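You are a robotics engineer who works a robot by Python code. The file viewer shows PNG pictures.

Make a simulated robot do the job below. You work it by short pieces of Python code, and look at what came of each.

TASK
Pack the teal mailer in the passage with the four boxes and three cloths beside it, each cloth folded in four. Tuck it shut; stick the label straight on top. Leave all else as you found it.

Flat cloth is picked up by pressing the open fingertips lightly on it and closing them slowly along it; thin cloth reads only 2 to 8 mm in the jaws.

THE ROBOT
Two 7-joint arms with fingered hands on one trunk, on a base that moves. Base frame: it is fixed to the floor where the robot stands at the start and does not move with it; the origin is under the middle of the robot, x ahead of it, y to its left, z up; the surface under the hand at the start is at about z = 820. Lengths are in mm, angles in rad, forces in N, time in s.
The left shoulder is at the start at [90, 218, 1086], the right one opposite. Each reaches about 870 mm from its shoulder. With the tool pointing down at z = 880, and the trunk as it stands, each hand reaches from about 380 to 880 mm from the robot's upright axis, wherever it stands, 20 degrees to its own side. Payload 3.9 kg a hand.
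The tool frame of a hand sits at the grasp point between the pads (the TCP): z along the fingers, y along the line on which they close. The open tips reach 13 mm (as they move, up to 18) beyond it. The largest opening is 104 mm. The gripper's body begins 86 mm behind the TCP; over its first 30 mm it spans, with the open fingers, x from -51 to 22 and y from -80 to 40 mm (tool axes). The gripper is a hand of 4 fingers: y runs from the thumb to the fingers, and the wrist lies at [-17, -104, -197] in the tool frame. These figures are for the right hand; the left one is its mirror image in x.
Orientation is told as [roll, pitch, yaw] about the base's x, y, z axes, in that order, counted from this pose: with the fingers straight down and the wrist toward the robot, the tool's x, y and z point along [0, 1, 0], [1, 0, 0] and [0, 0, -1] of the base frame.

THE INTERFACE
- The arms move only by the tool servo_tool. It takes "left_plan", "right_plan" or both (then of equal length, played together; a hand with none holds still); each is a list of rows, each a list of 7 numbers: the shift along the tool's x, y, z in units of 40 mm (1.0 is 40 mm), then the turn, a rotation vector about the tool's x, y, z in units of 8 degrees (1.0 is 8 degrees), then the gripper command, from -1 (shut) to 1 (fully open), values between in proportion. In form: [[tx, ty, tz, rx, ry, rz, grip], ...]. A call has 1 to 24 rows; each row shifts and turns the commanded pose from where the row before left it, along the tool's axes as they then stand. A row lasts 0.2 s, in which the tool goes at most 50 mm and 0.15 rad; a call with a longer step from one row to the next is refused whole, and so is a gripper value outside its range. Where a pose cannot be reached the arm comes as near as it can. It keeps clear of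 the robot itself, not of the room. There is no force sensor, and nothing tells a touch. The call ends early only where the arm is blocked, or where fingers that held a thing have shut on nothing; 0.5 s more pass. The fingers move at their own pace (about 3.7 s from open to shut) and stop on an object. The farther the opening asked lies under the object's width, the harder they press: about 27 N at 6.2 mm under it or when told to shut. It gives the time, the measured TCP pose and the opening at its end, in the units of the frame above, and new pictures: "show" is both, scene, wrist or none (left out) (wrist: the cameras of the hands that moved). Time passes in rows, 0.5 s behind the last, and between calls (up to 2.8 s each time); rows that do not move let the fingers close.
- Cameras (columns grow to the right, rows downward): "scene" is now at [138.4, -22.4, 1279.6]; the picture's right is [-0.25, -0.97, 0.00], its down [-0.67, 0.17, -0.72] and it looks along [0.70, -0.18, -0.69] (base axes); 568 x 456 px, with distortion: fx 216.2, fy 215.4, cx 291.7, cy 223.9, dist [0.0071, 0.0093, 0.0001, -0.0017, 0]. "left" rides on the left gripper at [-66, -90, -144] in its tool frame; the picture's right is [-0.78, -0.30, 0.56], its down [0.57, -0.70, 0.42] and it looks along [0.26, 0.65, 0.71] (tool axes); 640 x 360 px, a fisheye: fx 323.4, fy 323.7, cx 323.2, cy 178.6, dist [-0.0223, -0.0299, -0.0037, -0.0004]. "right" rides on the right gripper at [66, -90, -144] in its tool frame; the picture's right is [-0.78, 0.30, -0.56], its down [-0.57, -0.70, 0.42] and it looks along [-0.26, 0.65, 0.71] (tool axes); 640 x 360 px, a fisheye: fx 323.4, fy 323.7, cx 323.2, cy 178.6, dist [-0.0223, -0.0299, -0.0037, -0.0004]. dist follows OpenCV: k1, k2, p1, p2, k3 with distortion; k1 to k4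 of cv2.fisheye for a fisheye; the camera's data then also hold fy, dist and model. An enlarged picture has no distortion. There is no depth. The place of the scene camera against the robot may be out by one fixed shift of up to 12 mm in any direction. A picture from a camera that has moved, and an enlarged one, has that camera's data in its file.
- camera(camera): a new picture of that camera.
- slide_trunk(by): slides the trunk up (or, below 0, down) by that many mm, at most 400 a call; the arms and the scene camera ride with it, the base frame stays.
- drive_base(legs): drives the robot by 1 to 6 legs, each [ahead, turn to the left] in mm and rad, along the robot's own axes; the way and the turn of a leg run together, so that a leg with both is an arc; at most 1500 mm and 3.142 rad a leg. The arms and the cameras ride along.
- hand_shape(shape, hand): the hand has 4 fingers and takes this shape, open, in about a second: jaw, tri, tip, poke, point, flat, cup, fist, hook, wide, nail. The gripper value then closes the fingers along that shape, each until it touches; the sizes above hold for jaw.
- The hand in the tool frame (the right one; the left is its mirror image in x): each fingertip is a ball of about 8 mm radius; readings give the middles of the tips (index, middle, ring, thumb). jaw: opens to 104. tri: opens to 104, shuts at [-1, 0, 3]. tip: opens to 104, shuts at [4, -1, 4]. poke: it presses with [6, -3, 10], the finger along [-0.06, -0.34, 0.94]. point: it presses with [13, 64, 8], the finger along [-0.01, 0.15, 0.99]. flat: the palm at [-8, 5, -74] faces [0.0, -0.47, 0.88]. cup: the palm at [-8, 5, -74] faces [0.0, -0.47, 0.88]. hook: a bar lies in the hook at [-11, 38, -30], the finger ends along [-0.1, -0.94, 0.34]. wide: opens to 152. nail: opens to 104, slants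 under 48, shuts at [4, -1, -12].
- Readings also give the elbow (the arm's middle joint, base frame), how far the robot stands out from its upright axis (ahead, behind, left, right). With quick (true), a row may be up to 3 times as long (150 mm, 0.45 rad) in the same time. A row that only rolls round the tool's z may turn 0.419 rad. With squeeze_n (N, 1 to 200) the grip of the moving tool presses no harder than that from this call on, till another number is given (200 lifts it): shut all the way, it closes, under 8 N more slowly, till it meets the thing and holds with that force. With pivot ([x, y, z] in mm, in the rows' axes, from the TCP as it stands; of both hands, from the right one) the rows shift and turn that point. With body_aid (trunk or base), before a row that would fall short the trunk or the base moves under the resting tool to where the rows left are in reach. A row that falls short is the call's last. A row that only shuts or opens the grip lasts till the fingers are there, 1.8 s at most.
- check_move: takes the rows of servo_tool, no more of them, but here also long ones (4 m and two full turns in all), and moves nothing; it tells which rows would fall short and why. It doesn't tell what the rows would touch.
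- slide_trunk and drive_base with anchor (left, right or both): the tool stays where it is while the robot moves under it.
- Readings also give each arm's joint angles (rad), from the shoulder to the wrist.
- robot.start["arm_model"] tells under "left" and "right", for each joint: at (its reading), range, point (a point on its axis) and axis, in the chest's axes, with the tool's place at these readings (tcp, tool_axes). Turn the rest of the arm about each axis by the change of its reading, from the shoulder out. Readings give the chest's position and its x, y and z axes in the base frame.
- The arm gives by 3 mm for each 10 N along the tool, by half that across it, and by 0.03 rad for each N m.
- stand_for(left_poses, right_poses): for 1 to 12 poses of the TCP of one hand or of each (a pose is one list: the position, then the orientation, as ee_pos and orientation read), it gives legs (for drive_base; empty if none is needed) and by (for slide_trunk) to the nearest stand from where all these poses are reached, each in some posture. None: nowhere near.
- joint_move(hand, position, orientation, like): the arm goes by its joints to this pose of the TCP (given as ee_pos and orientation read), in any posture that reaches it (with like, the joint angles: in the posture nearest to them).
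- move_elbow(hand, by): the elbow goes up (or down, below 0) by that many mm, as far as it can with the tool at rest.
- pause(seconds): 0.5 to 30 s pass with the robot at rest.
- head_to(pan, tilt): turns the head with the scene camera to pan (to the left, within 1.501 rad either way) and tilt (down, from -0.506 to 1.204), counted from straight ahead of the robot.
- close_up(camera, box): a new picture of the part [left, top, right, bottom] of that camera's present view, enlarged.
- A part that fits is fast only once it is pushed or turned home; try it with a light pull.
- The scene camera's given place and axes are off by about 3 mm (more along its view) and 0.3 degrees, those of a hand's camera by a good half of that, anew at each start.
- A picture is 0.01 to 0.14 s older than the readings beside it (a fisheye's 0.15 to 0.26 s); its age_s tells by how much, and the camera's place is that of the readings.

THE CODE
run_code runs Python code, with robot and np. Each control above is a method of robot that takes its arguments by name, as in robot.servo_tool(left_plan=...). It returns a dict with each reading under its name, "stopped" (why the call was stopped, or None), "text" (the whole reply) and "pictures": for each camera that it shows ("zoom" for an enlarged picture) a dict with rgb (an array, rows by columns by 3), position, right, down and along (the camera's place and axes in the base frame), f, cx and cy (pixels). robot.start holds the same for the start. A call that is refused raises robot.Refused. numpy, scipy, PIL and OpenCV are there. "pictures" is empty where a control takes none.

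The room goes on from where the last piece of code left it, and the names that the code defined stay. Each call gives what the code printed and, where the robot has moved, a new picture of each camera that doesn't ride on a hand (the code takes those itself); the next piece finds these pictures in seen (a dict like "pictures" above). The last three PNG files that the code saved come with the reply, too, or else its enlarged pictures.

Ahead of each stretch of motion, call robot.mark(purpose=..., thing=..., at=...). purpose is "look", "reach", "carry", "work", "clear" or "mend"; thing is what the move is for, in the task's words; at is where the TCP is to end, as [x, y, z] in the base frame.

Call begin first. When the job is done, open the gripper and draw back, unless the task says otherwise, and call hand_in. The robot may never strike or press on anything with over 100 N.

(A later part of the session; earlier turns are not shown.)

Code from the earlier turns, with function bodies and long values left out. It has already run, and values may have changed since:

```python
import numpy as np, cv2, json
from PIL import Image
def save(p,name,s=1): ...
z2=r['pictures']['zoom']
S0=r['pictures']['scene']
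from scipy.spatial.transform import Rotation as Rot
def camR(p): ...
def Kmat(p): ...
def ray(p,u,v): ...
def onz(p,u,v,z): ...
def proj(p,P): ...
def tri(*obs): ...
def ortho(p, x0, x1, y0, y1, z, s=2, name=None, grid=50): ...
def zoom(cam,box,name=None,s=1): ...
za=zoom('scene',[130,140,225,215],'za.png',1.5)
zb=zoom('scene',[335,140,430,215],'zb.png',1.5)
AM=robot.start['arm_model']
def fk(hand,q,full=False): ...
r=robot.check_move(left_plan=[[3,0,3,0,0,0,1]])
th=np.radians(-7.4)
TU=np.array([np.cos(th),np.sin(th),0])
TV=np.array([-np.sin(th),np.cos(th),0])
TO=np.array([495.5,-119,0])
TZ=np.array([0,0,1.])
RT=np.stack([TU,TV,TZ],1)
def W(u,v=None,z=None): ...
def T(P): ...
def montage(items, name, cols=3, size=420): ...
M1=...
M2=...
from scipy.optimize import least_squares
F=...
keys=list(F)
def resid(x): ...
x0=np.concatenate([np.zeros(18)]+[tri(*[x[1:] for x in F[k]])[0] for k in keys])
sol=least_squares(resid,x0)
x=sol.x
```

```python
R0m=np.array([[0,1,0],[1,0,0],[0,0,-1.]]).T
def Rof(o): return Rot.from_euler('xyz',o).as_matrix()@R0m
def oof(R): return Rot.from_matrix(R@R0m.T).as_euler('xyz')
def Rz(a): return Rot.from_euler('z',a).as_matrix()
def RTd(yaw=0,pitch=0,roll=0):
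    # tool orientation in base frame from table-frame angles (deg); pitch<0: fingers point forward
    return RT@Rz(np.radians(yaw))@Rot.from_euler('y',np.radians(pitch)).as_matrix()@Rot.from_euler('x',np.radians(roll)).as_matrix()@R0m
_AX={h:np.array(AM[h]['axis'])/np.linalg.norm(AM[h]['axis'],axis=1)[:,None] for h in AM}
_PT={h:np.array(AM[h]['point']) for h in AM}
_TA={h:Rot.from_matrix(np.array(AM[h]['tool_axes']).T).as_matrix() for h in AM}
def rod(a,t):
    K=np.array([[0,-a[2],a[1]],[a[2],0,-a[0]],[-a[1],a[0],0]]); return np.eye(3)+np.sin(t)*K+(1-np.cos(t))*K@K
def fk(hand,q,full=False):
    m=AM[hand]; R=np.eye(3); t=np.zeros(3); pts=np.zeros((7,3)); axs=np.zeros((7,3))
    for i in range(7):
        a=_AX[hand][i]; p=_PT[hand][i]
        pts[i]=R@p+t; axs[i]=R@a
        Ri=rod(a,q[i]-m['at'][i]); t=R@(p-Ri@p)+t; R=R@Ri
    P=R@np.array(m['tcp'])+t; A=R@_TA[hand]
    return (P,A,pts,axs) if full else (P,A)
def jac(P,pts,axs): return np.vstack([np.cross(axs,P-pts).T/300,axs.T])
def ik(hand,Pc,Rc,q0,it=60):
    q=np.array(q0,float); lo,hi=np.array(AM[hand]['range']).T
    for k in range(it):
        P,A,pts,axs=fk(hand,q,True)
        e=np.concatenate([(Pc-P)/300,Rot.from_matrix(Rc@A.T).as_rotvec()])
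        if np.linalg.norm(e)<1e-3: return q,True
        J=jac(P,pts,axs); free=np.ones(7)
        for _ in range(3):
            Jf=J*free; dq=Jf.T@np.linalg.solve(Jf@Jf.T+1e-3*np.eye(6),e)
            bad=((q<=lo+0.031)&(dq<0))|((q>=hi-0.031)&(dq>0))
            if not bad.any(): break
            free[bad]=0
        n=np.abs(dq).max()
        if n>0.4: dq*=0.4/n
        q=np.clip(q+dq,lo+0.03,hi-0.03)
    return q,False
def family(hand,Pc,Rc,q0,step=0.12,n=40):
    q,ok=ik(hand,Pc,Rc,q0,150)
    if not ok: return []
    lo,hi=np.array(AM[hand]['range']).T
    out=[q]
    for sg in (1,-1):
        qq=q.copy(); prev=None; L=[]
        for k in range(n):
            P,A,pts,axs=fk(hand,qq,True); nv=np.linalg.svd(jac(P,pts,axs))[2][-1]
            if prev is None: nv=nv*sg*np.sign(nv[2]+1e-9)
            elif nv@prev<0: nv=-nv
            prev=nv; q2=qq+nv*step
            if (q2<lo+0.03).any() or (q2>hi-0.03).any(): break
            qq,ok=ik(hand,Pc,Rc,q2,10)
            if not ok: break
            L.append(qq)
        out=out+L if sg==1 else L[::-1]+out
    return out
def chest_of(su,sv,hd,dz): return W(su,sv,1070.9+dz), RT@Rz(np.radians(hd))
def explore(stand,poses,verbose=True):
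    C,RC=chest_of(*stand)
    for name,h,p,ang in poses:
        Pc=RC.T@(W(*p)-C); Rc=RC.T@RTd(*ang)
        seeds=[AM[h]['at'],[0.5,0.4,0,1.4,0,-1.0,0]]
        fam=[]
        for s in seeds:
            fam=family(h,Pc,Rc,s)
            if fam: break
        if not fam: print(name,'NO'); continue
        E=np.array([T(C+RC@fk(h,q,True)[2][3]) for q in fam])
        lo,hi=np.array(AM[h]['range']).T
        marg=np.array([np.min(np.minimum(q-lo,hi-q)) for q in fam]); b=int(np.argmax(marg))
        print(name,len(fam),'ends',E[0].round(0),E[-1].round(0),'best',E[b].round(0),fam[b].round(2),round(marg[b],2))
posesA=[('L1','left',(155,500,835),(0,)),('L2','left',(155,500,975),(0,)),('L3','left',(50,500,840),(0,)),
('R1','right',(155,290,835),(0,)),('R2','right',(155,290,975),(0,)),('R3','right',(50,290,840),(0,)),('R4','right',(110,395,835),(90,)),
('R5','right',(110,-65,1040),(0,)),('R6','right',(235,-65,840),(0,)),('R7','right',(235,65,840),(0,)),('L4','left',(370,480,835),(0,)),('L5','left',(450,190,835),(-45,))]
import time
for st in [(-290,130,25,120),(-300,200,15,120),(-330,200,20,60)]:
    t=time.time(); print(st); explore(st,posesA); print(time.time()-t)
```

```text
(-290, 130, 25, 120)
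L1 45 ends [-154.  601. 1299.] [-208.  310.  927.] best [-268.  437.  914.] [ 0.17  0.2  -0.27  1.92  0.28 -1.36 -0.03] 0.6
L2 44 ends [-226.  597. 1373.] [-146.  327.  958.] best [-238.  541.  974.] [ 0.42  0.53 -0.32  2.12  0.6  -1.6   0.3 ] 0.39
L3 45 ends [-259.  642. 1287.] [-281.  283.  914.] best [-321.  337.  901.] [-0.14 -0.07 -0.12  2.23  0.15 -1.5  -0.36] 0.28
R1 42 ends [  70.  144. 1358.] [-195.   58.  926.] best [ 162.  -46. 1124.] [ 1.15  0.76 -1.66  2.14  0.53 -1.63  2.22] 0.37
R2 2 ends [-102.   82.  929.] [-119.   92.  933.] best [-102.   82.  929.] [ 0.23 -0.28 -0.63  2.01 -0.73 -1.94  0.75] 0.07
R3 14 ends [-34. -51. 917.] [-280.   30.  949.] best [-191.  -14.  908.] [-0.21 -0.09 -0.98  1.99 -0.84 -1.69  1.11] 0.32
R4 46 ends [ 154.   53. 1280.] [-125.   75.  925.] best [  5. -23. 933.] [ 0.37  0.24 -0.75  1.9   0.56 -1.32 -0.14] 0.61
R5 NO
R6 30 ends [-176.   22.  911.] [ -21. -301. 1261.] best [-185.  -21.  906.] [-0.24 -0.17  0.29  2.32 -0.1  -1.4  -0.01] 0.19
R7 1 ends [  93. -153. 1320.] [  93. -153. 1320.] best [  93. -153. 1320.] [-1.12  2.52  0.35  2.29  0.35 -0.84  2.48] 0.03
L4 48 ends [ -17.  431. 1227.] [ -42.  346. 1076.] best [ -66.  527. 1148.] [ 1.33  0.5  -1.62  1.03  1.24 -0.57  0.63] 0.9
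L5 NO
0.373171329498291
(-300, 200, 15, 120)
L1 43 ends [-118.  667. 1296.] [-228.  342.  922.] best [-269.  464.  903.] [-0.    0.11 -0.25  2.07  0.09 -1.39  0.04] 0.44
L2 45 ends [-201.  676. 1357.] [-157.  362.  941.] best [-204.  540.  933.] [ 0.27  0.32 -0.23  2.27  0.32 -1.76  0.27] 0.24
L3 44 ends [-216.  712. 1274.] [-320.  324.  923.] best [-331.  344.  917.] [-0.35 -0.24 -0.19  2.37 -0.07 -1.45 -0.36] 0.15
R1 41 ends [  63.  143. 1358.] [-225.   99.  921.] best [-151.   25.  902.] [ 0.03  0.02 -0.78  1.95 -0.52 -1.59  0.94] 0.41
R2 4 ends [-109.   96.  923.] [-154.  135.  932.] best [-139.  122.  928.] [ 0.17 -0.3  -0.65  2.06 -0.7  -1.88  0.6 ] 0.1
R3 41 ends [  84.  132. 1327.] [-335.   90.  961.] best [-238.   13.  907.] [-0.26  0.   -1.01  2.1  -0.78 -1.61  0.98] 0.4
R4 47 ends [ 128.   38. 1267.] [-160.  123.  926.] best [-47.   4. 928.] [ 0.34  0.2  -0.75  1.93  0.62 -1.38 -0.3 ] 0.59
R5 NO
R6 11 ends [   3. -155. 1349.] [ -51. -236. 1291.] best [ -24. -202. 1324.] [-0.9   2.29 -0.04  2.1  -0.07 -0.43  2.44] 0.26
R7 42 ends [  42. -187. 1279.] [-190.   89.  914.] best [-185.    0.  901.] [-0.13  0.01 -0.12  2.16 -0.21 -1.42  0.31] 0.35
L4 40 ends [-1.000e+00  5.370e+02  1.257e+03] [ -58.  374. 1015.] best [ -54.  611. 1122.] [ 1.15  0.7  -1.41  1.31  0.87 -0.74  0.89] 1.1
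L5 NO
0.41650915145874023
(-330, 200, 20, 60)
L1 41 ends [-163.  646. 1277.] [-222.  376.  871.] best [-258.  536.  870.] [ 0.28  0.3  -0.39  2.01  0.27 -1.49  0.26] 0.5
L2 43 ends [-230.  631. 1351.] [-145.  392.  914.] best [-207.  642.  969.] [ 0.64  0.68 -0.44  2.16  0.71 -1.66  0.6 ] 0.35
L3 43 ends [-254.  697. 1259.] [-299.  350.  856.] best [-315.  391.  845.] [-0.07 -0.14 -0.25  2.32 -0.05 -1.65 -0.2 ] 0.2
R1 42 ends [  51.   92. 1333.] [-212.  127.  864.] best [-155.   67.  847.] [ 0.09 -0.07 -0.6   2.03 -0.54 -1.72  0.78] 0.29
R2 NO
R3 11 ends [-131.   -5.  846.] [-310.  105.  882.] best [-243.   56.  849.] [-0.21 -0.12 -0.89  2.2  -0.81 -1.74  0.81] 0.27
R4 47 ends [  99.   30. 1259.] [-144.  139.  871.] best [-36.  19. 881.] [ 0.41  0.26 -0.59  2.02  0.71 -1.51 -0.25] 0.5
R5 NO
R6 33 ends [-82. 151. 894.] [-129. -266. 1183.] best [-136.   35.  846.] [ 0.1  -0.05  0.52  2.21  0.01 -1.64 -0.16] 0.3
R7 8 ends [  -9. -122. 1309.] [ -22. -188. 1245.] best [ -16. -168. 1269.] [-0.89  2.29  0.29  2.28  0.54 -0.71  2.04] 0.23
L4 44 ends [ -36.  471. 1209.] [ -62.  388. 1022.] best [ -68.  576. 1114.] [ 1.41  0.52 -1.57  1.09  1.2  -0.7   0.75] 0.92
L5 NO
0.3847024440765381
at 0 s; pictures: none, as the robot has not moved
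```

```python
SEEDS=[[0.3,0.4,-0.4,1.8,0.2,-1.3,0.1],[1.0,0.9,-1.2,1.5,0.8,-1.2,0.8],[0.6,0.2,-0.9,1.5,-0.5,-1.4,1.0],[-0.5,1.6,0.6,2.0,1.0,-1.1,1.0],[0.8,0.6,-0.5,0.9,0.5,-0.8,-0.5]]
def allfam(h,Pc,Rc):
    out=[]
    for s in SEEDS:
        q,ok=ik(h,Pc,Rc,s,80)
        if ok and (not out or np.min(np.abs(np.array(out)-q).max(1))>0.3):
            out+=family(h,Pc,Rc,q,step=0.15,n=30)
    return out
def score(stand,pose,ret=False):
    name,h,p,ang=pose
    C,RC=chest_of(*stand); Pc=RC.T@(W(*p)-C); Rc=RC.T@RTd(*ang)
    lo,hi=np.array(AM[h]['range']).T; best=(-1,None,None)
    for q in allfam(h,Pc,Rc):
        e=fk(h,q,True)[2][3]; E=T(C+RC@e)
        if abs(E[1])>510 or np.hypot(e[0]*1.15,e[1])<270 or e[2]>60: continue
        if E[0]>-80 and E[2]<960: continue
        m=np.min(np.minimum(q-lo,hi-q))
        if m>best[0]: best=(m,q,E)
    return best if ret else best[0]
posesA=[('L1','left',(155,500,835),(0,)),('L2','left',(155,500,965),(0,)),('L3','left',(50,500,840),(0,)),
('R1','right',(155,290,835),(0,)),('R2','right',(155,290,965),(0,)),('R3','right',(50,290,840),(0,)),('R4','right',(110,395,835),(90,)),
('R5','right',(110,65,1030),(0,)),('R6','right',(235,-65,840),(0,)),('R7','right',(235,65,840),(0,)),('L4','left',(370,480,835),(0,-20))]
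t=time.time()
for su in (-330,-390):
  for sv,hd in ((130,25),(200,15),(260,0),(180,5)):
    for dz in (150,240):
        st=(su,sv,hd,dz); print(st,[round(score(st,p),2) for p in posesA])
print(time.time()-t)
```

```text
(-330, 130, 25, 150) [np.float64(0.77), np.float64(0.47), np.float64(0.43), np.float64(0.51), np.float64(0.29), np.float64(0.33), np.float64(0.74), -1, np.float64(0.36), np.float64(0.44), np.float64(0.77)]
(-330, 130, 25, 240) [np.float64(0.84), np.float64(0.7), np.float64(0.64), np.float64(0.66), np.float64(0.43), np.float64(0.47), np.float64(0.93), -1, np.float64(0.59), np.float64(0.65), -1]
(-330, 200, 15, 150) [np.float64(0.59), np.float64(0.34), np.float64(0.26), np.float64(0.49), np.float64(0.27), np.float64(0.34), np.float64(0.7), -1, np.float64(0.47), np.float64(0.49), np.float64(0.6)]
(-330, 200, 15, 240) [np.float64(0.61), np.float64(0.53), np.float64(0.49), np.float64(0.7), np.float64(0.41), np.float64(0.56), np.float64(0.89), -1, np.float64(0.7), np.float64(0.7), np.float64(0.62)]
(-330, 260, 0, 150) [-1, np.float64(0.2), -1, np.float64(0.58), np.float64(0.35), np.float64(0.43), np.float64(0.76), -1, np.float64(0.67), np.float64(0.64), np.float64(0.46)]
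(-330, 260, 0, 240) [-1, -1, -1, np.float64(0.79), np.float64(0.49), np.float64(0.66), np.float64(0.81), np.float64(0.08), np.float64(0.87), np.float64(0.84), np.float64(0.53)]
(-330, 180, 5, 150) [np.float64(0.48), np.float64(0.29), np.float64(0.17), np.float64(0.66), np.float64(0.45), np.float64(0.42), np.float64(0.81), -1, np.float64(0.58), np.float64(0.62), np.float64(0.75)]
(-330, 180, 5, 240) [np.float64(0.69), np.float64(0.41), np.float64(0.4), np.float64(0.74), np.float64(0.58), np.float64(0.55), np.float64(0.68), np.float64(0.08), np.float64(0.78), np.float64(0.83), np.float64(0.81)]
(-390, 130, 25, 150) [np.float64(0.73), np.float64(0.55), np.float64(0.62), np.float64(0.64), np.float64(0.43), np.float64(0.41), np.float64(0.89), -1, np.float64(0.56), np.float64(0.61), -1]
(-390, 130, 25, 240) [np.float64(0.76), np.float64(0.75), np.float64(0.82), np.float64(0.77), np.float64(0.56), np.float64(0.58), np.float64(0.97), np.float64(0.08), np.float64(0.76), np.float64(0.82), -1]
(-390, 200, 15, 150) [np.float64(0.59), np.float64(0.41), np.float64(0.44), np.float64(0.63), np.float64(0.42), np.float64(0.42), np.float64(0.86), -1, np.float64(0.67), np.float64(0.68), np.float64(0.63)]
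(-390, 200, 15, 240) [np.float64(0.57), np.float64(0.6), np.float64(0.64), np.float64(0.82), np.float64(0.56), np.float64(0.61), np.float64(0.94), np.float64(0.12), np.float64(0.87), np.float64(0.88), -1]
(-390, 260, 0, 150) [-1, np.float64(0.33), -1, np.float64(0.74), np.float64(0.52), np.float64(0.49), np.float64(0.87), np.float64(0.15), np.float64(0.88), np.float64(0.82), np.float64(0.54)]
(-390, 260, 0, 240) [-1, np.float64(0.46), -1, np.float64(0.87), np.float64(0.66), np.float64(0.68), np.float64(0.72), np.float64(0.28), np.float64(1.09), np.float64(1.04), np.float64(0.59)]
(-390, 180, 5, 150) [np.float64(0.67), np.float64(0.4), np.float64(0.33), np.float64(0.77), np.float64(0.62), np.float64(0.54), np.float64(0.75), np.float64(0.11), np.float64(0.78), np.float64(0.78), np.float64(0.83)]
(-390, 180, 5, 240) [np.float64(0.69), np.float64(0.61), np.float64(0.55), np.float64(0.74), np.float64(0.75), np.float64(0.67), np.float64(0.59), np.float64(0.27), np.float64(0.98), np.float64(1.01), np.float64(0.44)]
5.37870192527771
at 0 s; pictures: none, as the robot has not moved
```

```python
ST=dict(robot.start)
def upd(r):
    for k,v in r.items():
        if k not in ('pictures','text'): ST[k]=v
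    return r
def pose(h): return np.array(ST[h+'_ee_pos'],float), Rof(ST[h+'_orientation'])
def tang(R):
    e=Rot.from_matrix(RT.T@R@R0m.T).as_euler('xyz'); return np.degrees(e[::-1])
def status():
    print('t',ST['time'],'stopped',ST.get('stopped'))
    for h in ('left','right'):
        P,R=pose(h); print(h,'T',T(P).round(1),'ypr',tang(R).round(1),'grip',ST[h+'_grip_width'],ST[h+'_shape'],'elbow',T(ST[h+'_elbow']).round(0),'q',np.round(ST[h+'_joint angles'],2))
    b=ST['robot x, y, heading']; print('base',T([b[0],b[1],0]).round(0)[:2],round(np.degrees(b[2]-th),1),'chest z',ST['chest position'][2],'out',ST['stands out'])
robot.mark(purpose='reach',thing='orange cloth',at=[float(x) for x in W(155,500,835)])
r=upd(robot.slide_trunk(by=230,anchor='both')); print(r['text']); status()
```

```text
time: 4.0
left_ee_pos: [604.1, 70.6, 1040.8]
left_orientation: [0.013, 0.0, 0.002]
left_grip_width: 103.7
left_shape: jaw
left_fingertips: [[-11.7, 59.0, 3.3], [10.6, 60.0, 4.1], [34.9, 60.4, 0.0], [0.2, -60.2, 1.2]]
left_joint angles: [0.979, 0.841, -1.124, 1.932, 0.609, -1.363, 1.3]
left_elbow: [310.9, 381.1, 1217.9]
right_ee_pos: [463.7, -260.5, 1001.4]
right_orientation: [-0.009, 0.005, 0.007]
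right_grip_width: 103.7
right_shape: jaw
right_fingertips: [[12.4, 59.2, 2.9], [-11.1, 59.9, 4.3], [-35.1, 60.4, 0.5], [-0.3, -59.9, 0.9]]
right_joint angles: [-1.155, 2.204, 0.546, 2.323, 0.401, -0.642, 1.777]
right_elbow: [162.1, -469.0, 1412.0]
trunk travel left (down, up): [-754.0, 186.0]
robot x, y, heading: [-0.7, -0.4, 0.003]
stands out: [680.0, 240.0, 450.0, 550.0]
chest position: [0.4, -0.2, 1301.0]
chest axes: [[1.0, 0.0, -0.0001], [0.0, 1.0, 0.0001], [0.0001, -0.0001, 1.0]]
head pan, tilt: [-0.248, 0.763]
t 4.0 stopped None
left T [  83.3  202.  1040.8] ypr [7.5 0.  0.7] grip 103.7 jaw elbow [-247.  472. 1218.] q [ 0.98  0.84 -1.12  1.93  0.61 -1.36  1.3 ]
right T [ -13.3 -144.4 1001.4] ypr [ 7.8  0.3 -0.5] grip 103.7 jaw elbow [-286. -390. 1412.] q [-1.16  2.2   0.55  2.32  0.4  -0.64  1.78]
base [-507.   54.] 7.6 chest z 1301.0 out [680.0, 240.0, 450.0, 550.0]
at 4 s; pictures: scene
```

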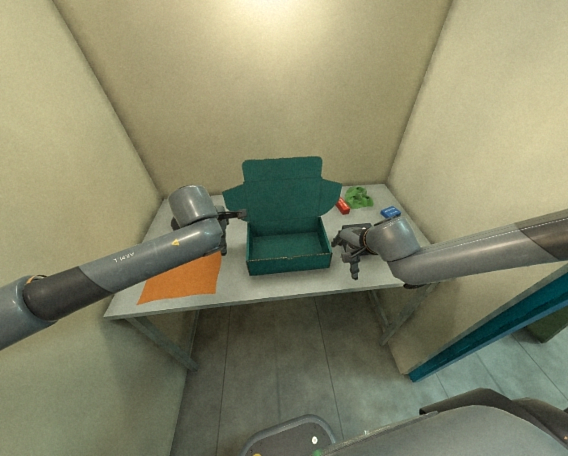

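```python
S1=seen['scene']; print({k:v for k,v in S1.items() if k!='rgb'})
zr=zoom('scene',[325,172,415,232],'zr.png',2)
zm=zoom('scene',[215,145,350,285],'zm.png',2)
print(zr['rgb'].shape,zm['rgb'].shape)
```

```text
{'position': array([ 138.4,  -22.5, 1509.7]), 'right': array([-0.2458, -0.9693,  0.    ]), 'down': array([-0.6702,  0.17  , -0.7224]), 'along': array([ 0.7003, -0.1775, -0.6914]), 'f': 216.2, 'cx': 291.7, 'cy': 223.9, 'fy': 215.4, 'dist': array([ 0.0071,  0.0093,  0.0001, -0.0017,  0.    ]), 'model': 'radial', 'age_s': 0.021}
(453, 568, 3) (453, 568, 3)
at 4 s; pictures: zr.png, zm.png
```

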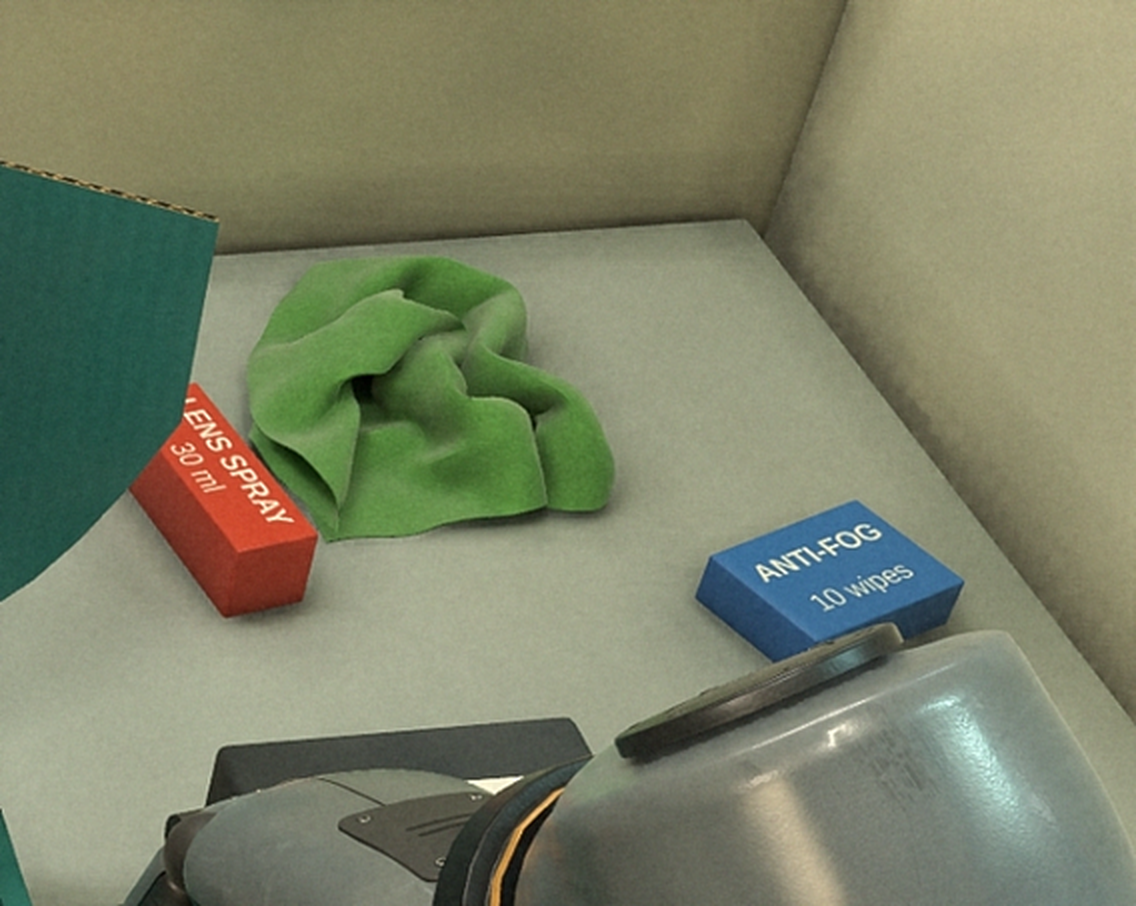

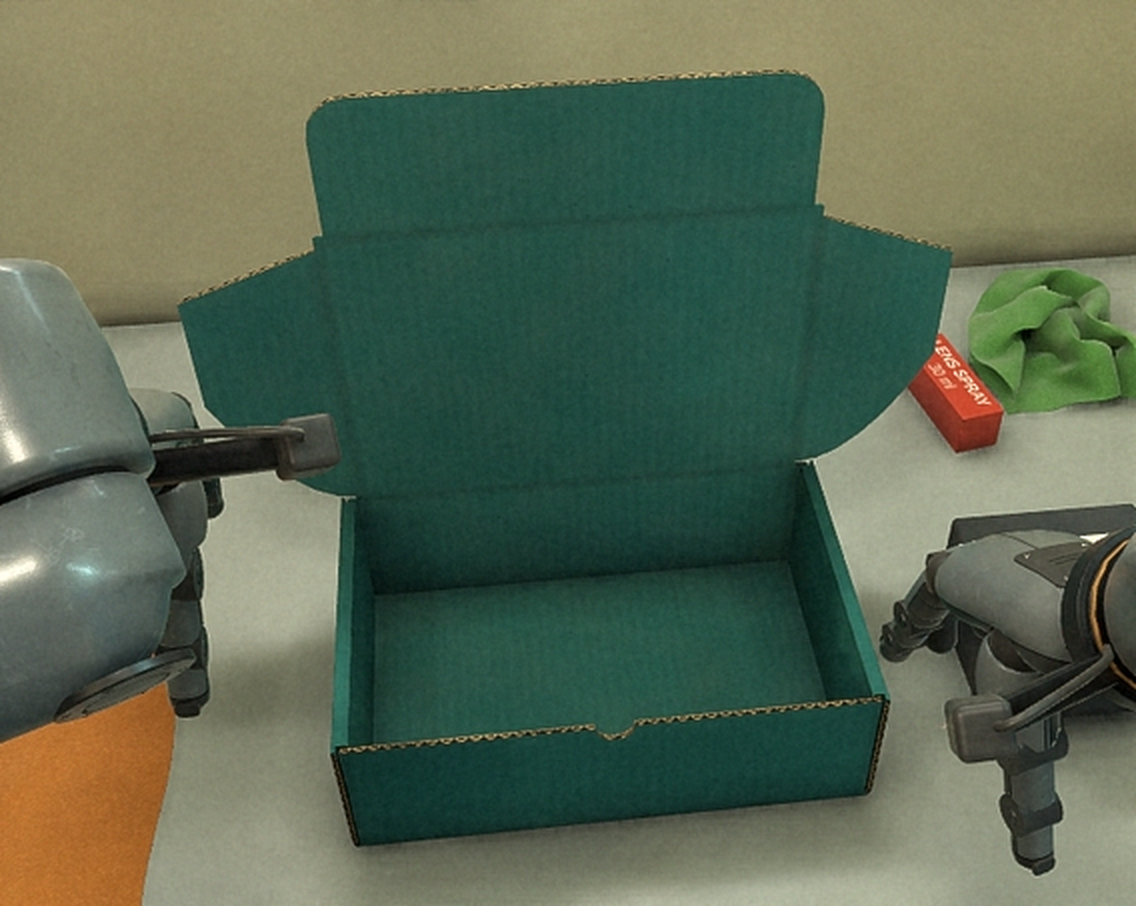

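```python
def sc(z,s):
    z2=dict(z); z2['f']=z['f']*s; z2['cx']=(z['cx']+0.5)*s-0.5; z2['cy']=(z['cy']+0.5)*s-0.5; return z2
zm2=sc(zm,2); zr2=sc(zr,2); zb2=sc(zb,1.5); za2=sc(za,1.5)
def tt(*o):
    X,r=tri(*o); return T(X).round(1),r
print('wingL',tt((zm2,179,303),(z2,87,165)))
print('wingR',tt((zm2,952,250),(z2,432,149)))
print('lid TL',tt((zm2,313,238),(z2,147,130)))
print('lid TR',tt((zm2,824,206),(z2,376,122)))
print('FLtop',tt((zm2,332,753),(M1[0],185,118)),'FLbot',tt((zm2,356,846),(M1[0],236,312)))
print('FRtop',tt((zm2,890,699),(M1[3],239,536)),'FRbot',tt((zm2,869,794),(M1[3],195,731)))
print('BR slit',tt((zm2,795,461),(M1[5],1030,611)),'BL slit',tt((zm2,356,497),(M1[8],1058,1040)))
print('blue top far',tt((zr2,858,501),(zb2,680,204)),'blue top left',tt((zr2,714,556),(zb2,562,239)),'blue bot left',tt((zr2,696,596),(zb2,546,281)))
for n,(u,v) in dict(red_nl=(227,617),red_nr=(301,601),green_c=(330,541),tableBR=(745,221)).items(): print(n,T(onz(zr2,u,v,820)).round(0))
posesB=[p for p in posesA if p[0]!='R5']
for st in [(-345,105,22,230),(-345,90,17,230),(-345,120,22,230),(-340,125,15,230),(-345,76,7.6,230),(-345,130,7.6,230)]:
    print(st,[float(round(score(st,p),2)) for p in posesB])
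# elbow families now
def chest(): return np.array(ST['chest position']),np.array(ST['chest axes']).T
for h in ('left','right'):
    C,RC=chest(); P,R=pose(h); q=ST[h+'_joint angles']
    fam=family(h,RC.T@(P-C),RC.T@R,q,step=0.25,n=30)
    for qq in fam: print(h,(C+RC@fk(h,qq,True)[2][3]).round(0),qq.round(2))
```

```text
wingL (array([ 286.6,  218.1, 1065.4]), [0.4, 0.4])
wingR (array([ 280.5, -214.3, 1069.6]), [0.8, 0.8])
lid TL (array([ 283.6,  139.3, 1102.7]), [0.4, 0.4])
lid TR (array([ 281.8, -136.9, 1103.1]), [0.6, 0.6])
FLtop (array([ 89.4, 151.2, 912.4]), [0.2, 0.2]) FLbot (array([ 90.4, 150.3, 823.2]), [0.0, 0.0])
FRtop (array([  89.9, -149.1,  911.9]), [0.2, 0.2]) FRbot (array([  91.8, -148.8,  820.7]), [0.1, 0.1])
BR slit (array([ 284.7, -137.2,  914. ]), [0.3, 0.3]) BL slit (array([285.5, 141.2, 913. ]), [1.1, 1.1])
blue top far (array([ 391.3, -537.1,  845.5]), [0.4, 0.4]) blue top left (array([ 366.2, -467.6,  845.9]), [0.7, 0.7]) blue bot left (array([ 369.1, -469. ,  823.2]), [0.3, 0.3])
red_nl [ 382. -289.  820.]
red_nr [ 388. -320.  820.]
green_c [ 421. -342.  820.]
tableBR [ 618. -601.  820.]
(-345, 105, 22, 230) [0.97, 0.72, 0.65, 0.7, 0.55, 0.52, 0.86, 0.63, 0.72, -1.0]
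(-345, 90, 17, 230) [0.94, 0.67, 0.62, 0.72, 0.67, 0.56, 0.68, 0.69, 0.8, -1.0]
(-345, 120, 22, 230) [0.88, 0.7, 0.63, 0.71, 0.51, 0.52, 0.91, 0.63, 0.71, -1.0]
(-340, 125, 15, 230) [0.86, 0.6, 0.54, 0.72, 0.58, 0.54, 0.75, 0.68, 0.76, 0.6]
(-345, 76, 7.6, 230) [0.85, 0.59, 0.55, 0.48, 0.65, 0.48, 0.33, 0.8, 0.87, 0.74]
(-345, 130, 7.6, 230) [0.78, 0.52, 0.48, 0.67, 0.69, 0.57, 0.57, 0.78, 0.86, 0.81]
left [ 328.  263. 1487.] [ 2.16  0.69 -2.49  1.96  0.89 -0.55  2.12]
left [ 332.  293. 1467.] [ 2.06  0.78 -2.36  1.97  0.9  -0.66  2.  ]
left [ 335.  319. 1442.] [ 1.95  0.86 -2.22  1.97  0.9  -0.76  1.9 ]
left [ 337.  341. 1414.] [ 1.82  0.92 -2.07  1.97  0.88 -0.86  1.8 ]
left [ 336.  359. 1384.] [ 1.68  0.96 -1.91  1.97  0.85 -0.96  1.72]
left [ 334.  372. 1353.] [ 1.54  0.98 -1.75  1.97  0.82 -1.05  1.64]
left [ 331.  381. 1321.] [ 1.39  0.97 -1.59  1.97  0.78 -1.13  1.56]
left [ 326.  386. 1288.] [ 1.25  0.95 -1.43  1.96  0.73 -1.21  1.48]
left [ 320.  386. 1253.] [ 1.11  0.91 -1.27  1.95  0.68 -1.29  1.39]
left [ 312.  380. 1218.] [ 0.98  0.84 -1.13  1.93  0.61 -1.36  1.3 ]
left [ 302.  369. 1182.] [ 0.86  0.75 -0.99  1.91  0.53 -1.44  1.2 ]
left [ 291.  351. 1149.] [ 0.76  0.65 -0.86  1.89  0.44 -1.5   1.09]
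left [ 279.  327. 1118.] [ 0.67  0.53 -0.75  1.87  0.33 -1.55  0.98]
left [ 265.  299. 1093.] [ 0.6   0.4  -0.65  1.84  0.22 -1.59  0.85]
left [ 252.  266. 1073.] [ 0.55  0.26 -0.55  1.81  0.1  -1.61  0.73]
left [ 239.  230. 1060.] [ 0.5   0.12 -0.46  1.79 -0.03 -1.62  0.6 ]
left [ 226.  193. 1054.] [ 0.47 -0.02 -0.37  1.76 -0.15 -1.61  0.48]
left [ 215.  156. 1055.] [ 0.44 -0.16 -0.28  1.73 -0.28 -1.58  0.36]
left [ 204.  119. 1062.] [ 0.44 -0.31 -0.18  1.71 -0.4  -1.54  0.24]
right [ 191. -424. 1466.] [-0.79  2.45  0.13  2.31  0.2  -0.49  2.19]
right [ 181. -442. 1448.] [-0.87  2.36  0.23  2.32  0.29 -0.54  2.03]
right [ 172. -457. 1431.] [-0.98  2.28  0.36  2.33  0.35 -0.59  1.9 ]
right [ 163. -468. 1415.] [-1.12  2.22  0.51  2.32  0.39 -0.64  1.8 ]
at 4 s; pictures: none, as the robot has not moved
```

```python
pp=posesB[:-1]+[('L4','left',(370,480,835),(20,-10)),('L4','left',(370,480,835),(0,-10)),('L4','left',(370,480,835),(20,0))]
for st in [(-322,94,17,230),(-305,98,17,230)]:
    print(st,[float(round(score(st,p),2)) for p in pp])
stA=(-315,96,17,230)
for p in [('L','left',(130,500,990),(0,)),('R','right',(130,290,990),(0,)),posesB[0],posesB[3],posesB[5],posesB[6]]:
    m,q,E=score(stA,p,True); C,RC=chest_of(*stA); print(p,round(m,2),q.round(2),E.round(0),(RC.T@(W(*p[2])-C)).round(0), fk(p[1],q,True)[2][3].round(0))
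C,RC=chest_of(*stA); Pc=RC.T@(W(130,290,990)-C); Rc=RC.T@RTd(0)
for q in allfam('right',Pc,Rc)[::2]: print(fk('right',q,True)[2][3].round(0),q.round(2))
```

```text
(-322, 94, 17, 230) [0.86, 0.6, 0.55, 0.68, 0.61, 0.51, 0.71, 0.62, 0.73, 0.63, 0.6, -1.0]
(-305, 98, 17, 230) [0.8, 0.55, 0.5, 0.67, 0.56, 0.49, 0.73, 0.57, 0.69, 0.8, 0.77, 0.68]
('L', 'left', (130, 500, 990), (0,)) 0.47 [ 0.14  0.18  0.02  2.05  0.32 -1.53 -0.14] [-259.  398. 1023.] [ 544.  256. -311.] [ 142.  272. -278.]
('R', 'right', (130, 290, 990), (0,)) 0.5 [ 1.55  0.53 -1.78  2.02  0.84 -1.49  2.28] [ 122.  -38. 1318.] [ 482.   55. -311.] [ 378. -256.   17.]
('L1', 'left', (155, 500, 835), (0,)) 0.83 [ 0.1   0.52 -0.35  1.68  0.45 -0.94  0.12] [-296.  473. 1048.] [ 568.  249. -466.] [ 128.  355. -252.]
('R1', 'right', (155, 290, 835), (0,)) 0.66 [ 1.15  0.36 -1.83  1.6   0.5  -1.35  2.19] [  92.  -36. 1190.] [ 506.   48. -466.] [ 351. -245. -111.]
('R3', 'right', (50, 290, 840), (0,)) 0.5 [ 1.29  0.24 -2.    1.8   0.6  -1.48  2.5 ] [  90.    8. 1215.] [ 406.   79. -461.] [ 362. -202.  -86.]
('R4', 'right', (110, 395, 835), (90,)) 0.72 [ 1.1   0.31 -1.63  1.4   0.98 -0.5   0.27] [  83.  -27. 1176.] [ 494.  162. -466.] [ 345. -234. -125.]
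[256. -43. 197.] [ 2.52 -0.03 -2.43  2.03  1.36 -0.52  2.77]
[293. -85. 191.] [ 2.38  0.11 -2.35  2.03  1.28 -0.7   2.7 ]
[ 325. -127.  173.] [ 2.23  0.24 -2.27  2.03  1.21 -0.88  2.63]
[ 350. -167.  145.] [ 2.07  0.35 -2.16  2.04  1.12 -1.05  2.55]
[ 368. -203.  108.] [ 1.9   0.44 -2.04  2.03  1.04 -1.21  2.47]
[ 377. -233.   64.] [ 1.73  0.5  -1.91  2.03  0.94 -1.36  2.38]
[ 378. -256.   17.] [ 1.55  0.53 -1.78  2.02  0.84 -1.49  2.28]
[ 372. -271.  -31.] [ 1.37  0.53 -1.64  2.    0.73 -1.61  2.17]
[ 358. -278.  -79.] [ 1.19  0.5  -1.51  1.98  0.6  -1.71  2.05]
[ 339. -278. -125.] [ 1.03  0.45 -1.38  1.96  0.46 -1.79  1.92]
[ 314. -270. -166.] [ 0.87  0.38 -1.27  1.92  0.3  -1.84  1.78]
[ 286. -255. -201.] [ 0.73  0.29 -1.17  1.89  0.14 -1.87  1.63]
[ 255. -234. -230.] [ 0.6   0.19 -1.07  1.85 -0.03 -1.88  1.48]
[ 222. -208. -250.] [ 0.48  0.08 -0.98  1.81 -0.2  -1.86  1.33]
[ 189. -179. -263.] [ 0.37 -0.05 -0.9   1.77 -0.38 -1.81  1.18]
[ 156. -146. -268.] [ 0.25 -0.18 -0.82  1.73 -0.54 -1.74  1.04]
[ 125. -111. -263.] [ 0.14 -0.32 -0.76  1.7  -0.71 -1.65  0.92]
at 4 s; pictures: none, as the robot has not moved
```

```python
def simjoint(h,q1,n=8):
    C,RC=chest(); q0=np.array(ST[h+'_joint angles'])
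    for s in np.linspace(0,1,n+1):
        P,A,pts,_=fk(h,q0+(np.array(q1)-q0)*s,True)
        print(h,'tcp',T(C+RC@P).round(0),'wrist',T(C+RC@pts[5]).round(0),'elbow',T(C+RC@pts[3]).round(0),'z',(RT.T@RC@A[:,2]).round(2))
def pick_q(h,P,R,elbow_pref,stand=None):
    C,RC=chest() if stand is None else chest_of(*stand)
    fam=allfam(h,RC.T@(P-C),RC.T@R)
    if not fam: return None
    E=np.array([fk(h,q,True)[2][3] for q in fam]); i=int(np.argmin(np.linalg.norm(E-np.array(elbow_pref),axis=1)))
    return fam[i]
Rrel=Rz(np.radians(-17))@R0m
PL=np.array([544,256,990.]); PR=np.array([490,45,990.])
qL=pick_q('left',PL,Rrel,[140,300,-270]); qR=pick_q('right',PR,Rrel,[358,-278,-79])
print(qL.round(2),qR.round(2)); simjoint('left',qL); simjoint('right',qR,12)
```

```text
[ 0.12  0.27 -0.03  2.06  0.38 -1.5  -0.07] [ 1.19  0.54 -1.51  1.99  0.6  -1.69  2.03]
left tcp [  83.  202. 1041.] wrist [ -22.  203. 1238.] elbow [-247.  472. 1218.] z [-0.    0.01 -1.  ]
left tcp [  77.  185. 1048.] wrist [ -28.  201. 1244.] elbow [-255.  462. 1187.] z [-0.   -0.01 -1.  ]
left tcp [  72.  180. 1055.] wrist [ -31.  210. 1250.] elbow [-267.  452. 1157.] z [ 0.   -0.03 -1.  ]
left tcp [  70.  187. 1060.] wrist [ -35.  227. 1253.] elbow [-283.  441. 1129.] z [ 0.02 -0.04 -1.  ]
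left tcp [  67.  207. 1060.] wrist [ -39.  253. 1252.] elbow [-302.  428. 1103.] z [ 0.03 -0.05 -1.  ]
left tcp [  61.  238. 1054.] wrist [ -45.  287. 1244.] elbow [-325.  415. 1079.] z [ 0.04 -0.06 -1.  ]
left tcp [  51.  278. 1041.] wrist [ -56.  326. 1231.] elbow [-351.  401. 1058.] z [ 0.04 -0.05 -1.  ]
left tcp [  31.  326. 1019.] wrist [ -74.  368. 1211.] elbow [-379.  385. 1041.] z [ 0.03 -0.03 -1.  ]
left tcp [ -0. 378. 990.] wrist [-100.  412. 1187.] elbow [-409.  368. 1028.] z [-0. -0. -1.]
right tcp [ -13. -145. 1001.] wrist [-114. -174. 1199.] elbow [-286. -391. 1412.] z [-0.01 -0.01 -1.  ]
right tcp [  19. -219. 1027.] wrist [-102. -219. 1215.] elbow [-321. -411. 1407.] z [ 0.08 -0.04 -1.  ]
right tcp [  34. -277. 1042.] wrist [ -97. -255. 1221.] elbow [-351. -428. 1388.] z [ 0.14 -0.04 -0.99]
right tcp [  38. -313. 1040.] wrist [ -93. -278. 1217.] elbow [-370. -440. 1355.] z [ 0.17 -0.   -0.99]
right tcp [  40. -321. 1023.] wrist [ -87. -284. 1203.] elbow [-376. -446. 1315.] z [ 0.17  0.06 -0.98]
right tcp [  45. -300.  998.] wrist [ -75. -271. 1184.] elbow [-367. -444. 1271.] z [ 0.16  0.15 -0.98]
right tcp [  52. -251.  974.] wrist [ -60. -237. 1167.] elbow [-343. -433. 1231.] z [ 0.13  0.24 -0.96]
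right tcp [  57. -182.  957.] wrist [ -44. -185. 1156.] elbow [-308. -411. 1197.] z [ 0.07  0.31 -0.95]
right tcp [  57. -100.  951.] wrist [ -35. -117. 1154.] elbow [-265. -380. 1175.] z [ 0.    0.35 -0.94]
right tcp [ 47. -16. 955.] wrist [ -37.  -41. 1161.] elbow [-220. -340. 1167.] z [-0.06  0.33 -0.94]
right tcp [ 26.  60. 966.] wrist [ -55.   36. 1173.] elbow [-176. -293. 1173.] z [-0.1   0.27 -0.96]
right tcp [ -1. 120. 978.] wrist [ -88.  106. 1183.] elbow [-140. -241. 1193.] z [-0.09  0.15 -0.98]
right tcp [-27. 162. 990.] wrist [-132.  163. 1187.] elbow [-115. -185. 1224.] z [ 0. -0. -1.]
at 4 s; pictures: none, as the robot has not moved
```

```python
PR=np.array([470,40,1040.])
qR=pick_q('right',PR,Rrel,[370,-270,-20]); print(qR.round(2)); simjoint('right',qR,12)
```

```text
[ 1.42  0.63 -1.57  2.15  0.81 -1.68  2.16]
right tcp [ -13. -145. 1001.] wrist [-114. -174. 1199.] elbow [-286. -391. 1412.] z [-0.01 -0.01 -1.  ]
right tcp [  18. -211. 1030.] wrist [-102. -214. 1218.] elbow [-320. -410. 1409.] z [ 0.08 -0.02 -1.  ]
right tcp [  34. -259. 1048.] wrist [ -97. -244. 1229.] elbow [-348. -426. 1391.] z [ 0.14  0.   -0.99]
right tcp [  41. -285. 1051.] wrist [ -92. -262. 1229.] elbow [-364. -439. 1361.] z [ 0.17  0.06 -0.98]
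right tcp [  46. -283. 1042.] wrist [ -84. -263. 1222.] elbow [-366. -445. 1322.] z [ 0.19  0.15 -0.97]
right tcp [  53. -254. 1027.] wrist [ -72. -246. 1212.] elbow [-353. -443. 1282.] z [ 0.18  0.24 -0.95]
right tcp [  60. -200. 1013.] wrist [ -57. -210. 1203.] elbow [-325. -432. 1246.] z [ 0.14  0.34 -0.93]
right tcp [  62. -129. 1007.] wrist [ -44. -157. 1202.] elbow [-286. -411. 1220.] z [ 0.08  0.41 -0.91]
right tcp [  54.  -49. 1010.] wrist [ -40.  -92. 1208.] elbow [-240. -380. 1206.] z [ 0.    0.44 -0.9 ]
right tcp [  35.   27. 1018.] wrist [ -48.  -21. 1220.] elbow [-194. -340. 1208.] z [-0.07  0.42 -0.91]
right tcp [   7.   90. 1027.] wrist [ -72.   49. 1232.] elbow [-152. -293. 1225.] z [-0.11  0.33 -0.94]
right tcp [ -23.  133. 1035.] wrist [-109.  109. 1240.] elbow [-120. -242. 1256.] z [-0.1   0.18 -0.98]
right tcp [ -46.  154. 1040.] wrist [-152.  155. 1237.] elbow [-101. -187. 1296.] z [ 0. -0. -1.]
at 4 s; pictures: none, as the robot has not moved
```

```python
def fl(x): return [float(v) for v in x]
def jmove(h,P,R,q):
    r=upd(robot.joint_move(hand=h,position=fl(P),orientation=fl(oof(R)),like=fl(q))); return r
robot.mark(purpose='reach',thing='orange cloth',at=fl(W(155,500,835)))
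jmove('left',PL,Rrel,qL); status()
robot.mark(purpose='reach',thing='orange cloth',at=fl(W(155,290,835)))
jmove('right',PR,Rrel,qR); status()
```

```text
t 6.3 stopped None
left T [ -0.  379.1 989.4] ypr [-9.5 -0.2 -0.1] grip 103.7 jaw elbow [-411.  371. 1028.] q [ 0.12  0.29 -0.03  2.06  0.39 -1.49 -0.06]
right T [ -13.2 -144.4 1001.8] ypr [ 7.8  0.4 -0.5] grip 103.7 jaw elbow [-287. -391. 1411.] q [-1.15  2.2   0.55  2.33  0.41 -0.64  1.77]
base [-507.   54.] 7.6 chest z 1300.1 out [630.0, 240.0, 360.0, 550.0]
t 11.1 stopped None
left T [ -0.  378.4 989.9] ypr [-9.5 -0.2 -0. ] grip 103.7 jaw elbow [-411.  371. 1029.] q [ 0.12  0.29 -0.04  2.06  0.39 -1.49 -0.06]
right T [ -45.9  154.5 1040. ] ypr [-9.7 -0.2  0.2] grip 103.7 jaw elbow [-103. -190. 1282.] q [ 1.37  0.62 -1.53  2.14  0.77 -1.71  2.14]
base [-507.   54.] 7.6 chest z 1301.6 out [630.0, 240.0, 360.0, 360.0]
at 11 s; pictures: scene
```

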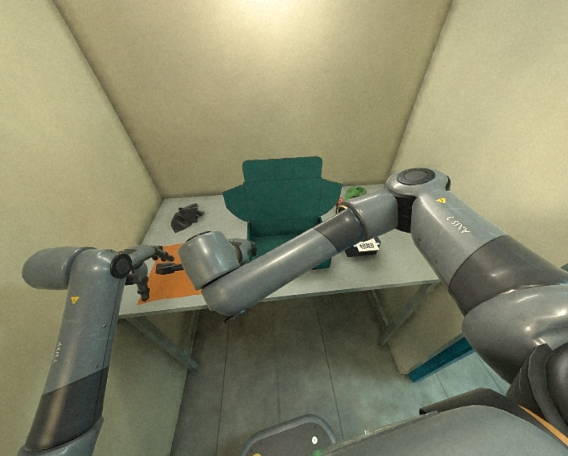

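```python
robot.mark(purpose='reach',thing='orange cloth',at=fl(W(155,500,835)))
r=upd(robot.drive_base(legs=[[196,0.164]])); status()
robot.mark(purpose='look',thing='orange cloth',at=fl(pose('left')[0]))
r=upd(robot.head_to(pan=0.0,tilt=0.95)); S2=r['pictures']['scene']; save(S2,'s.png',2)
L=robot.camera(camera='left')['pictures']['left']; save(L,'l.png',1.6)
R_=robot.camera(camera='right')['pictures']['right']; save(R_,'r.png',1.6)
```

```text
t 12.8 stopped None
left T [130.2 495.7 991.8] ypr [-0.2 -0.1  0.2] grip 103.7 jaw elbow [-270.  424. 1030.] q [ 0.12  0.29 -0.04  2.05  0.38 -1.49 -0.05]
right T [ 121.3  267.9 1041.3] ypr [-0.3 -0.2 -0.1] grip 103.7 jaw elbow [ 123.  -80. 1282.] q [ 1.37  0.61 -1.53  2.14  0.78 -1.71  2.13]
base [-316.   91.] 16.7 chest z 1301.7 out [620.0, 240.0, 360.0, 360.0]
at 14 s; pictures: scene, s.png, l.png, r.png
```

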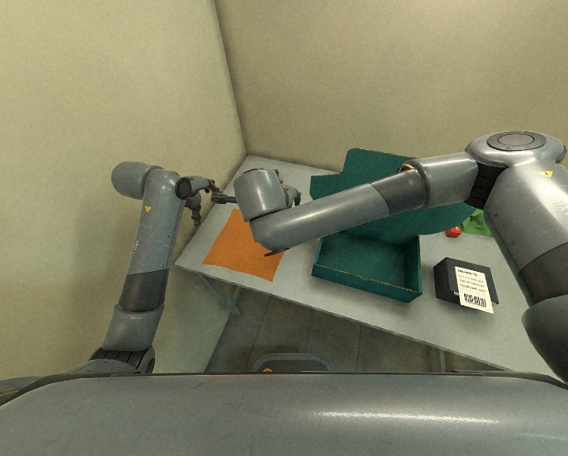

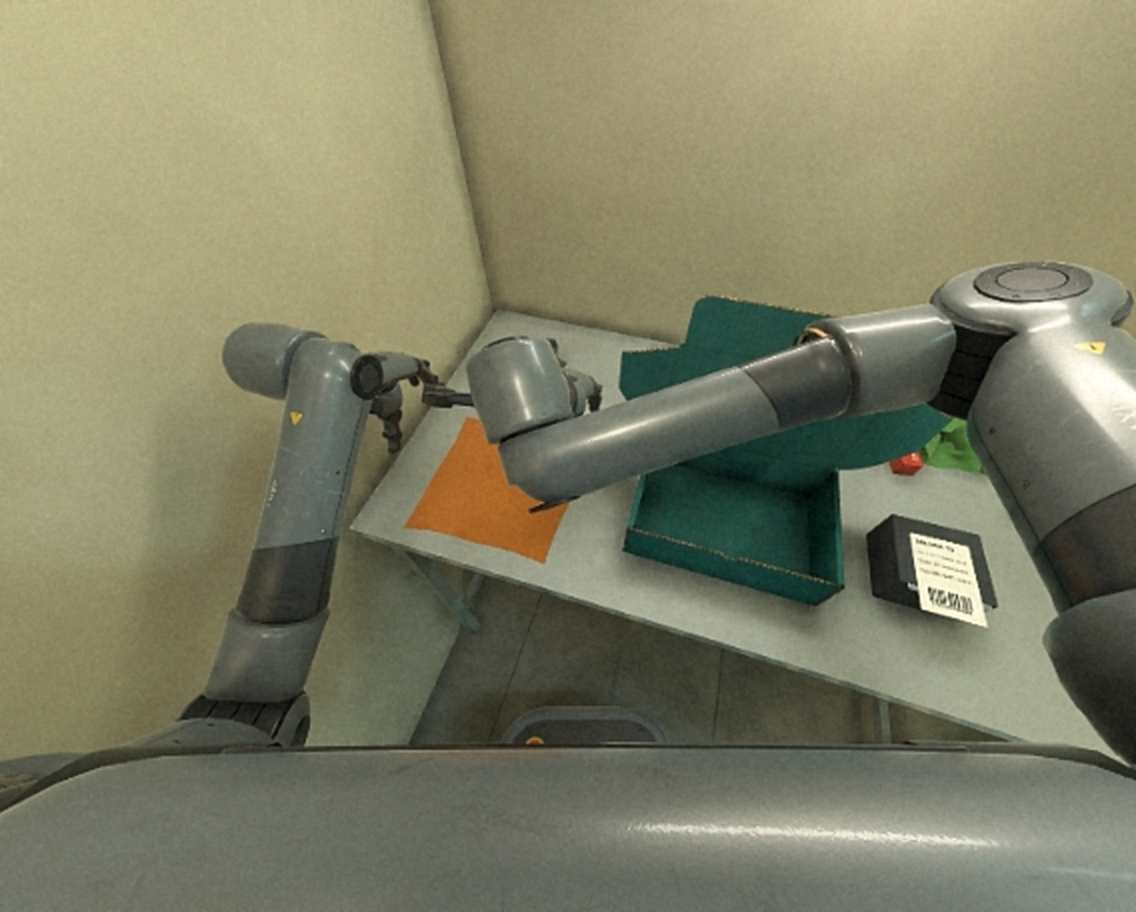

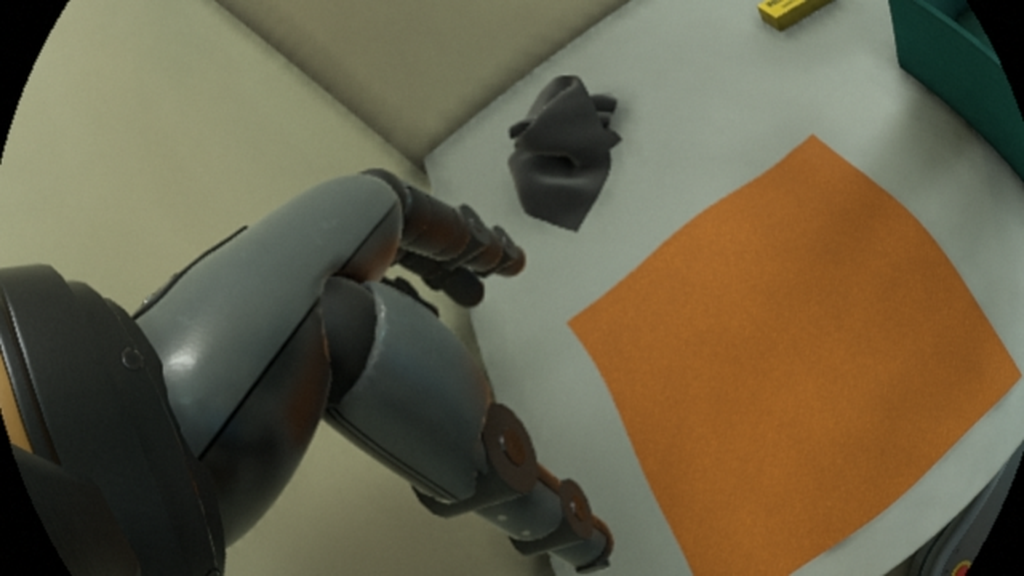

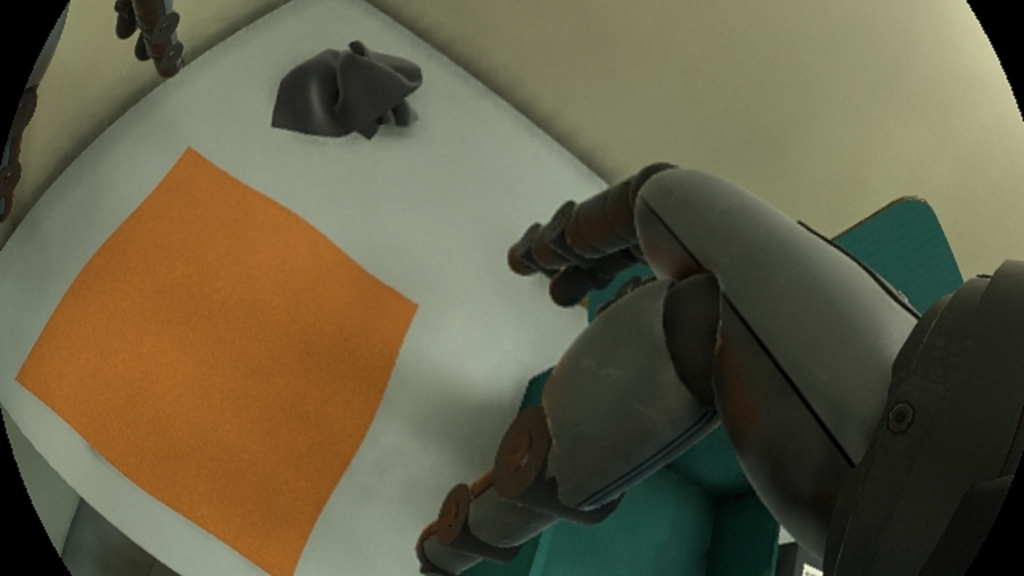

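```python
ZT=819.
def orthoT(p,u0,u1,v0,v1,z=None,s=2,name=None,grid=50,marks=()):
    z=ZT if z is None else z
    us=np.arange(u1,u0,-1/s); vs=np.arange(v1,v0,-1/s)
    U,V=np.meshgrid(us,vs,indexing='ij'); P=W(np.stack([U,V,np.full_like(U,z)],-1))
    uv=proj(p,P).astype(np.float32)
    im=np.ascontiguousarray(cv2.remap(np.asarray(p['rgb']).astype(np.uint8),uv[...,0],uv[...,1],cv2.INTER_CUBIC))
    if grid:
        ov=im.copy(); gu=range(int(np.ceil(u0/grid))*grid,int(u1)+1,grid); gv=range(int(np.ceil(v0/grid))*grid,int(v1)+1,grid)
        for g in gu: r=int((u1-g)*s); cv2.line(ov,(0,r),(im.shape[1],r),(255,255,255),1)
        for g in gv: c=int((v1-g)*s); cv2.line(ov,(c,0),(c,im.shape[0]),(255,255,255),1)
        im=cv2.addWeighted(ov,0.3,im,0.7,0)
        for g in gu: cv2.putText(im,str(g),(2,int((u1-g)*s)-2),0,0.42,(255,255,0),1)
        for g in gv: cv2.putText(im,str(g),(int((v1-g)*s)+2,12),0,0.42,(255,255,0),1)
    for m in marks: cv2.circle(im,(int((v1-m[1])*s),int((u1-m[0])*s)),4,(255,0,255),1)
    if name: Image.fromarray(im).save(name)
    return im
def hs(ims,name):
    H=max(i.shape[0] for i in ims); Image.fromarray(np.hstack([np.pad(i,((0,H-i.shape[0]),(0,4),(0,0))) for i in ims])).save(name)
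def cam(c): return robot.camera(camera=c)['pictures'][c]
hs([orthoT(p,-20,620,200,620,s=1.2) for p in (L,R_,S2)],'o.png')
zy=zoom('left',[440,0,600,70],'zy.png',1.5)
L2=sc(L,1.6); L2['fy']=L['fy']*1.6; R2=sc(R_,1.6); R2['fy']=R_['fy']*1.6
print('FL',tt((L2,567,322),(R2,189,146)),'FR',tt((L2,813,134),(R2,419,305)),'grey corner',tt((L2,578,231),(R2,271,126)))
```

```text
FL (array([263.3, 519.7, 827.1]), [0.3, 0.3]) FR (array([283.4, 272.2, 809.1]), [2.1, 2.1]) grey corner (array([333. , 478.3, 827.1]), [1.7, 1.7])
at 14 s; pictures: o.png, zy.png
```

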